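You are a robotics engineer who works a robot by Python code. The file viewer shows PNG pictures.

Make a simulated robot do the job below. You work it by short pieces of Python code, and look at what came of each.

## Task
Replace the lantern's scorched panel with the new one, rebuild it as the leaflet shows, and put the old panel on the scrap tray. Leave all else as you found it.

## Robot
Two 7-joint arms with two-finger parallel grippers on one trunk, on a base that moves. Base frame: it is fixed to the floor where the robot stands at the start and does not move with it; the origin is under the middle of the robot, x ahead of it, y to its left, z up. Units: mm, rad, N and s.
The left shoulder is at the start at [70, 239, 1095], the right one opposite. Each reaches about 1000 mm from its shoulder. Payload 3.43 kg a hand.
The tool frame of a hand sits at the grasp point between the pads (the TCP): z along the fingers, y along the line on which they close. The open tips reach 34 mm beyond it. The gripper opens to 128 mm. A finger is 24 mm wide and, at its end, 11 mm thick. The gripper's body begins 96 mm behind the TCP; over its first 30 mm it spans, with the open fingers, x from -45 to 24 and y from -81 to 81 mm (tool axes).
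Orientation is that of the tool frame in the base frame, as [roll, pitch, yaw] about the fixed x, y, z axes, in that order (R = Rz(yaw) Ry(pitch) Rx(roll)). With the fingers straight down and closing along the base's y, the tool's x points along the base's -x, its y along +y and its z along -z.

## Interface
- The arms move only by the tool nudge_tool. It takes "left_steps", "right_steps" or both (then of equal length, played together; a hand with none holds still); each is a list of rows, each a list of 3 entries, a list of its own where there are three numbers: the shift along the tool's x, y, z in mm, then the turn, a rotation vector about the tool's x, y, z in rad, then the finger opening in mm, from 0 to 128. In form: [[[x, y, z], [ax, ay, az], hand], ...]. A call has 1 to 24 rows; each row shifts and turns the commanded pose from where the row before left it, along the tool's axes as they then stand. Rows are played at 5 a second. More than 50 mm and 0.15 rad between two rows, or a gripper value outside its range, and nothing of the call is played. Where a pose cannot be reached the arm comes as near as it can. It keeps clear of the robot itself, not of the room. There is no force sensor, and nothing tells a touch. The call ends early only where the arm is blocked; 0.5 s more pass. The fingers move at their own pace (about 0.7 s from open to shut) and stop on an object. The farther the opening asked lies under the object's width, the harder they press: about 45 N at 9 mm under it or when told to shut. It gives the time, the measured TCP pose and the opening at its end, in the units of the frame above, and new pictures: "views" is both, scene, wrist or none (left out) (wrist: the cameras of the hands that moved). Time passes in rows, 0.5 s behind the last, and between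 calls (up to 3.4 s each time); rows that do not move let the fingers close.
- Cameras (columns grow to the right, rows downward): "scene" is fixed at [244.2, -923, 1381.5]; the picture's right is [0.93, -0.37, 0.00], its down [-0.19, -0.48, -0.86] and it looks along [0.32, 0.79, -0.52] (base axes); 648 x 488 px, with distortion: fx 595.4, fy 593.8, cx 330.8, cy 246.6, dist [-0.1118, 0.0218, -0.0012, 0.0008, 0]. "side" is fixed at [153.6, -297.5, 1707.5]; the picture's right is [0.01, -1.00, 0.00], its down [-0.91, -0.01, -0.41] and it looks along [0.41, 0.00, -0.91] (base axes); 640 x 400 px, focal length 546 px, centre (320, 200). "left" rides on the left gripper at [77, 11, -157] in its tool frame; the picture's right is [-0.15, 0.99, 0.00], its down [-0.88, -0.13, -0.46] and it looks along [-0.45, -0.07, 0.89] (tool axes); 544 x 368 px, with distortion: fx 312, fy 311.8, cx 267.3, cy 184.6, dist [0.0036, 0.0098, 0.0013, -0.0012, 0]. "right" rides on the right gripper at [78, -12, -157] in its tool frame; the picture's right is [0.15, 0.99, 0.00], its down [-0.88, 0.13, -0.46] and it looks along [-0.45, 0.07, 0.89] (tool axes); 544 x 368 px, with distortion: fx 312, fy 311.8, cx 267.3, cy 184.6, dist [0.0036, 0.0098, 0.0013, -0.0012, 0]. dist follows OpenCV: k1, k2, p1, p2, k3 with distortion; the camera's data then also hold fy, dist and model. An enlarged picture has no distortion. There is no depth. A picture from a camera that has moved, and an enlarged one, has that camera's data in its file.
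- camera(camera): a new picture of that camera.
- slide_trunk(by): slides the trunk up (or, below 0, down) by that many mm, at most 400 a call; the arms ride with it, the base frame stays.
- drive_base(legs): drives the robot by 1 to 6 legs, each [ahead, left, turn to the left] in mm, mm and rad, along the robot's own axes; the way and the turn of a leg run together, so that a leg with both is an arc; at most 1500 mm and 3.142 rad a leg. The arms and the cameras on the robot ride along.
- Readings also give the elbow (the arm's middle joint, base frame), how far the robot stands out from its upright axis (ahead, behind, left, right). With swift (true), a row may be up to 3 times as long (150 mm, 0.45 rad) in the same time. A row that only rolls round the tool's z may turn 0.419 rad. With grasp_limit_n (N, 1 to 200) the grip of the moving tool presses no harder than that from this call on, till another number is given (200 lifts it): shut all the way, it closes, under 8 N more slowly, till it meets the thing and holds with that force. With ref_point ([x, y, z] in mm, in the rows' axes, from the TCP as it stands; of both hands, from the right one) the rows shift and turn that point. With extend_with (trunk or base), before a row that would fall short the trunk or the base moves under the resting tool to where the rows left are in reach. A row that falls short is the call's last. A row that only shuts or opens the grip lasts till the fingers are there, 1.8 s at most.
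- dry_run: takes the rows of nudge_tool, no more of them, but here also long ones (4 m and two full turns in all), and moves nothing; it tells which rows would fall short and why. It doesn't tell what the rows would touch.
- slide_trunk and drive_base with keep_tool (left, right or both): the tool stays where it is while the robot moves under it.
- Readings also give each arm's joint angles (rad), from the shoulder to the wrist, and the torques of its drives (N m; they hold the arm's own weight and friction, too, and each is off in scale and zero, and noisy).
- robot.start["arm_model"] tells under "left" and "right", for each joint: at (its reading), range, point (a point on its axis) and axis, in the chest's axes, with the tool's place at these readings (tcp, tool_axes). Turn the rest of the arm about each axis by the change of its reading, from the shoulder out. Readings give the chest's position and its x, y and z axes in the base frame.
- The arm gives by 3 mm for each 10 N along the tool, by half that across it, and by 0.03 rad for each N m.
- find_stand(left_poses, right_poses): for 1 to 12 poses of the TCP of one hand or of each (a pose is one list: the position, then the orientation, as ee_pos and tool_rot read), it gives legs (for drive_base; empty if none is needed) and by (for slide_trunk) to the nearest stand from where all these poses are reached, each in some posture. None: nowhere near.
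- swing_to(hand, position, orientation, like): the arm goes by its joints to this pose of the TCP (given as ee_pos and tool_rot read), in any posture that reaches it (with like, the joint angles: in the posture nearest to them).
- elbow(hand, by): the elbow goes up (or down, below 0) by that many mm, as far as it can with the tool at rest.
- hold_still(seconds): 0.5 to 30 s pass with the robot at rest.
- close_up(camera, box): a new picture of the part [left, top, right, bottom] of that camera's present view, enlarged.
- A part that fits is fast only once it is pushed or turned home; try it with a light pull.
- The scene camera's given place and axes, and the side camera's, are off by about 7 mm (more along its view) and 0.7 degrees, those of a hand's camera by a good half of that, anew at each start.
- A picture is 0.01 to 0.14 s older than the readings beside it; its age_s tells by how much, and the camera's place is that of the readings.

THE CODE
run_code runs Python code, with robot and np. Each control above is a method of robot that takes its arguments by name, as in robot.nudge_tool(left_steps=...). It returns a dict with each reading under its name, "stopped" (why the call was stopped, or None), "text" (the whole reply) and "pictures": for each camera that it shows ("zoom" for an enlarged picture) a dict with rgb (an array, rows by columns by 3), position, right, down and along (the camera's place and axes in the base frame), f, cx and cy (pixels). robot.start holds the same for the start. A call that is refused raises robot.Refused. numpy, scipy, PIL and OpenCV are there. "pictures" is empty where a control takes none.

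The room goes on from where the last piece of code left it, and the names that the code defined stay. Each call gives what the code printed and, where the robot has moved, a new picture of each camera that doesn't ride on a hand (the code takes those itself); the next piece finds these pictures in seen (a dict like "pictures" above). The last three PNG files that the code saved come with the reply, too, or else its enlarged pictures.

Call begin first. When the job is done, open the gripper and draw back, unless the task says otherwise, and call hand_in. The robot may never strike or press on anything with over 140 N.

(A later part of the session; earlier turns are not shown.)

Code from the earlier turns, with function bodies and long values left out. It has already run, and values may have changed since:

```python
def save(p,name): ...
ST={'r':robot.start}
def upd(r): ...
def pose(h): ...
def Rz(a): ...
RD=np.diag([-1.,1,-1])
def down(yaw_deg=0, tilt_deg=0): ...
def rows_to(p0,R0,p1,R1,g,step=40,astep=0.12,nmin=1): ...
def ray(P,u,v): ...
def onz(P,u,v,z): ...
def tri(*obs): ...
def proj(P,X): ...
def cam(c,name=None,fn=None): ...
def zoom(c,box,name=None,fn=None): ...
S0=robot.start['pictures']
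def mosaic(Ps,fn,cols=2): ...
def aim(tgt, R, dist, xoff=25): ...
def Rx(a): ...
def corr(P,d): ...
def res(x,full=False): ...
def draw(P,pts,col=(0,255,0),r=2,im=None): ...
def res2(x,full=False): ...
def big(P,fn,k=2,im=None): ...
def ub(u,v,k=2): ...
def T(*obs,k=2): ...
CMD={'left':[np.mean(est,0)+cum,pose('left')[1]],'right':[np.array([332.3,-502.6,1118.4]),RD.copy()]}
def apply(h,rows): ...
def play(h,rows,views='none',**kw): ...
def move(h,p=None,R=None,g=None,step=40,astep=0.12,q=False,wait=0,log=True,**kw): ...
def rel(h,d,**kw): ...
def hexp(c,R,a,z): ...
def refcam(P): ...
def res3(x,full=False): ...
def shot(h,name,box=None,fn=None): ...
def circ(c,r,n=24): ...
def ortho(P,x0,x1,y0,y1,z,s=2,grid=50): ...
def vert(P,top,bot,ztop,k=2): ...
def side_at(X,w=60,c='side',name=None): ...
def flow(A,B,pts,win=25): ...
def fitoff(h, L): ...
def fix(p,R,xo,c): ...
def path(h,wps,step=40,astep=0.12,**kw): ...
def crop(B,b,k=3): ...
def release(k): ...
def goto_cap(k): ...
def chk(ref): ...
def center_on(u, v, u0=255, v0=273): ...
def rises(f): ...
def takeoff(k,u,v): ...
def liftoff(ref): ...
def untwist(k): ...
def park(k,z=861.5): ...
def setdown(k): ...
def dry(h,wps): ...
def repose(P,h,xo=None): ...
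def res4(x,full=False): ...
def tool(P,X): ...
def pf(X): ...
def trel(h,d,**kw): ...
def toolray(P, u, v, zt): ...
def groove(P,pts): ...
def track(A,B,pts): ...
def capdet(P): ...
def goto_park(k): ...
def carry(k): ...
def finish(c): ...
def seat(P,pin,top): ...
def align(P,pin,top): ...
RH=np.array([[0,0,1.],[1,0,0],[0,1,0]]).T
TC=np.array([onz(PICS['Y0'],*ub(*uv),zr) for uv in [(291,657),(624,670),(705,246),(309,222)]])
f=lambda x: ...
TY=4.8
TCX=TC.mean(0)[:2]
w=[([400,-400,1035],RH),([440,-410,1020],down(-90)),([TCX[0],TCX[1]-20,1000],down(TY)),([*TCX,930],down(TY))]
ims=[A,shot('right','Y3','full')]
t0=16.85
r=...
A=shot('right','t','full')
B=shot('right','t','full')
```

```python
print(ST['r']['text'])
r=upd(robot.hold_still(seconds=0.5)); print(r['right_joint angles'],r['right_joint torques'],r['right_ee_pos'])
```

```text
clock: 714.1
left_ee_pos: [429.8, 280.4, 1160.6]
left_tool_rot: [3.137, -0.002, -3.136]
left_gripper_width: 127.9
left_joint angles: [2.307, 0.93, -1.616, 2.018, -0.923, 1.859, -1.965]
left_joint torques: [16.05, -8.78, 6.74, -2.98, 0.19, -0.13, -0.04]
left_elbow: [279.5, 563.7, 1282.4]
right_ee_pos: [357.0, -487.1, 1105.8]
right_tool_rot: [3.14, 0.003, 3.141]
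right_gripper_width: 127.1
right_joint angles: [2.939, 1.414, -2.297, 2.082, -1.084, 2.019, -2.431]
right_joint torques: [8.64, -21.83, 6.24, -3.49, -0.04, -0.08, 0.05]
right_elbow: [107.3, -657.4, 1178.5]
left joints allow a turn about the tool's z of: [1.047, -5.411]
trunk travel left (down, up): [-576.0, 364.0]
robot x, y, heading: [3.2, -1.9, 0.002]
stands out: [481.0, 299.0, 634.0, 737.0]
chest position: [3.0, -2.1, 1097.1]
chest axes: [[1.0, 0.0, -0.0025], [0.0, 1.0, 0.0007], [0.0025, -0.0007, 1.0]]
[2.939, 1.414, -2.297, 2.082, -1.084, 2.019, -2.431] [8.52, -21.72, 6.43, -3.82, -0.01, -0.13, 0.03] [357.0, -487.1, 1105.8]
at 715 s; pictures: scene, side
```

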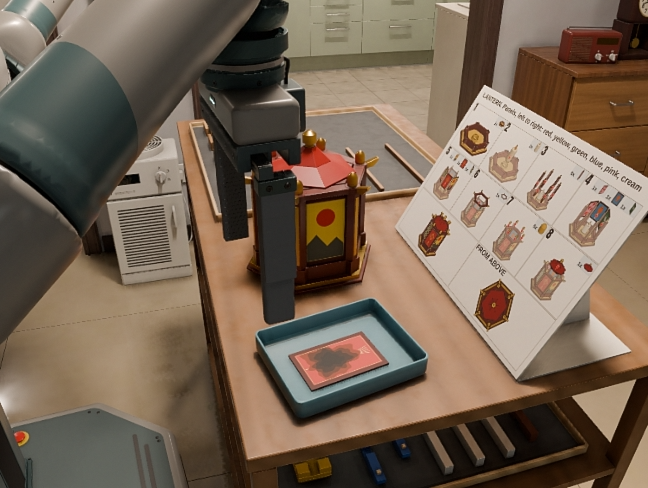

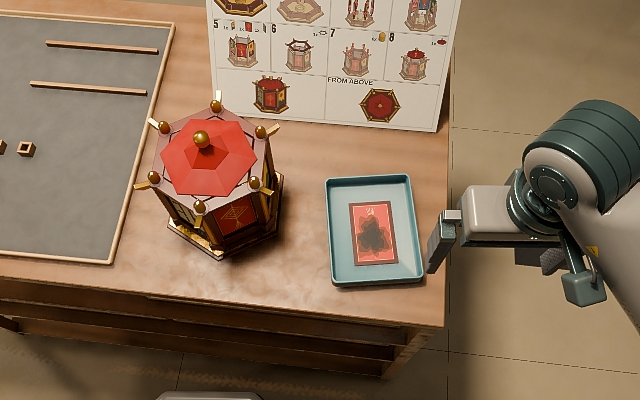

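```python
CMD['right']=[pose('right')[0],pose('right')[1]]
w=[([370,-600,1080],RD)]
d=dry('right',w); print(d)
if 'every row' in d: path('right',w,step=25)
S=zoom('scene',[230,120,390,300]); sd=cam('side'); sc=cam('scene')
print('side  ',flow(S0['side'],sd,[(202,138),(216,103),(261,130),(255,182),(200,206),(153,177),(163,127),(222,259),(411,175),(333,285),(436,130)],11).T.round(1))
mosaic([S,zoom('side',[110,85,310,270])],'a.png')
r=ST['r'];print(r['left_ee_pos'],r['left_gripper_width'],r['right_ee_pos'],r['right_gripper_width'])
```

```text
right hand would fall short: row 1 (row 1: joint 1, 6 at its end (1 is at the shoulder); short by 115.0 mm and 0.0 rad; another posture of the arm reaches the last pose; with extend_with the robot looks for a place from which the rows are in reach)
side   [[  16.3 -139.5    0.    -0.    47.1    0.1  192.5    0.4   -1.7   -1.5   -0. ]
 [  -8.8  -81.6    0.    -0.1   -9.4   -0.   -58.   -17.2   -0.1    0.1   -0. ]]
[429.8, 280.4, 1160.6] 127.9 [357.0, -487.1, 1105.8] 127.1
at 715 s; pictures: scene, side, a.png
```

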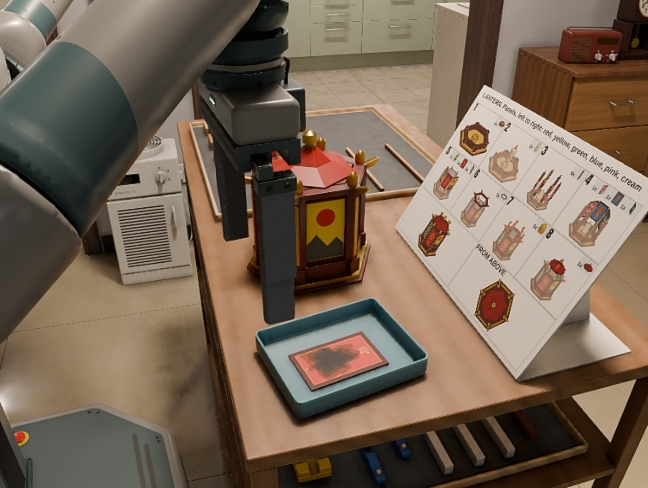

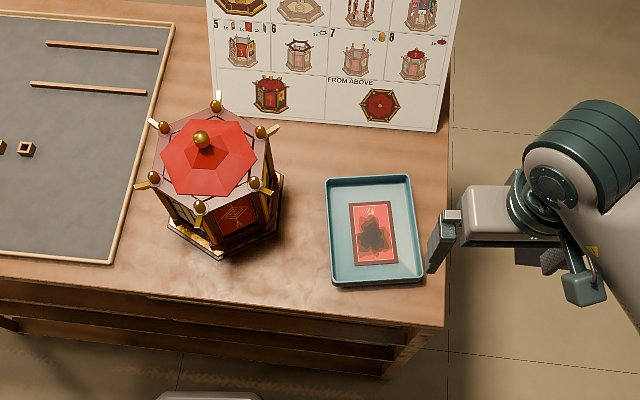

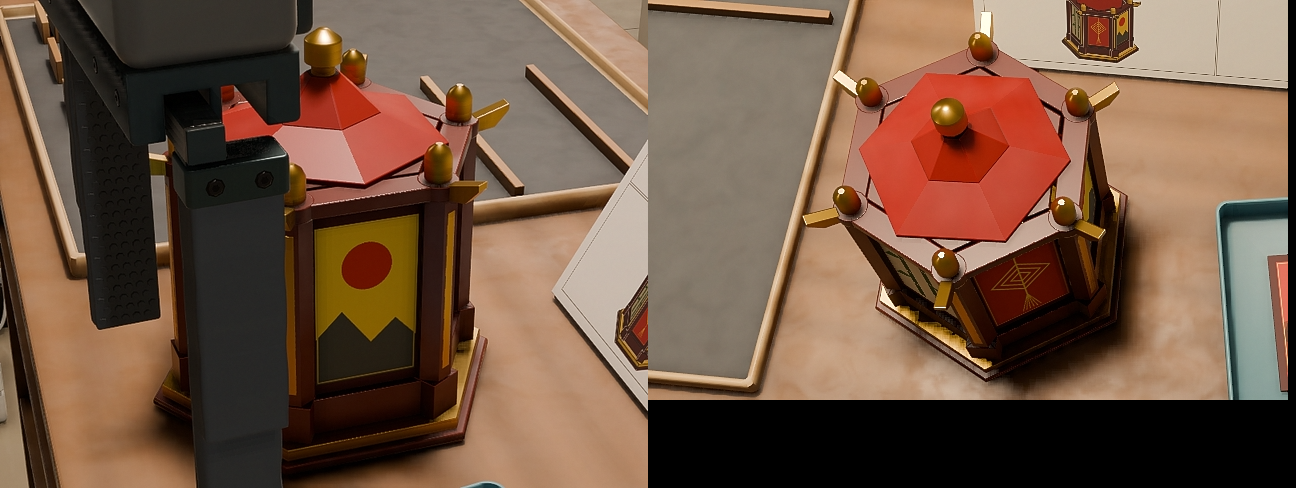

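Request:
hand_in()

```text
Handed in.
```

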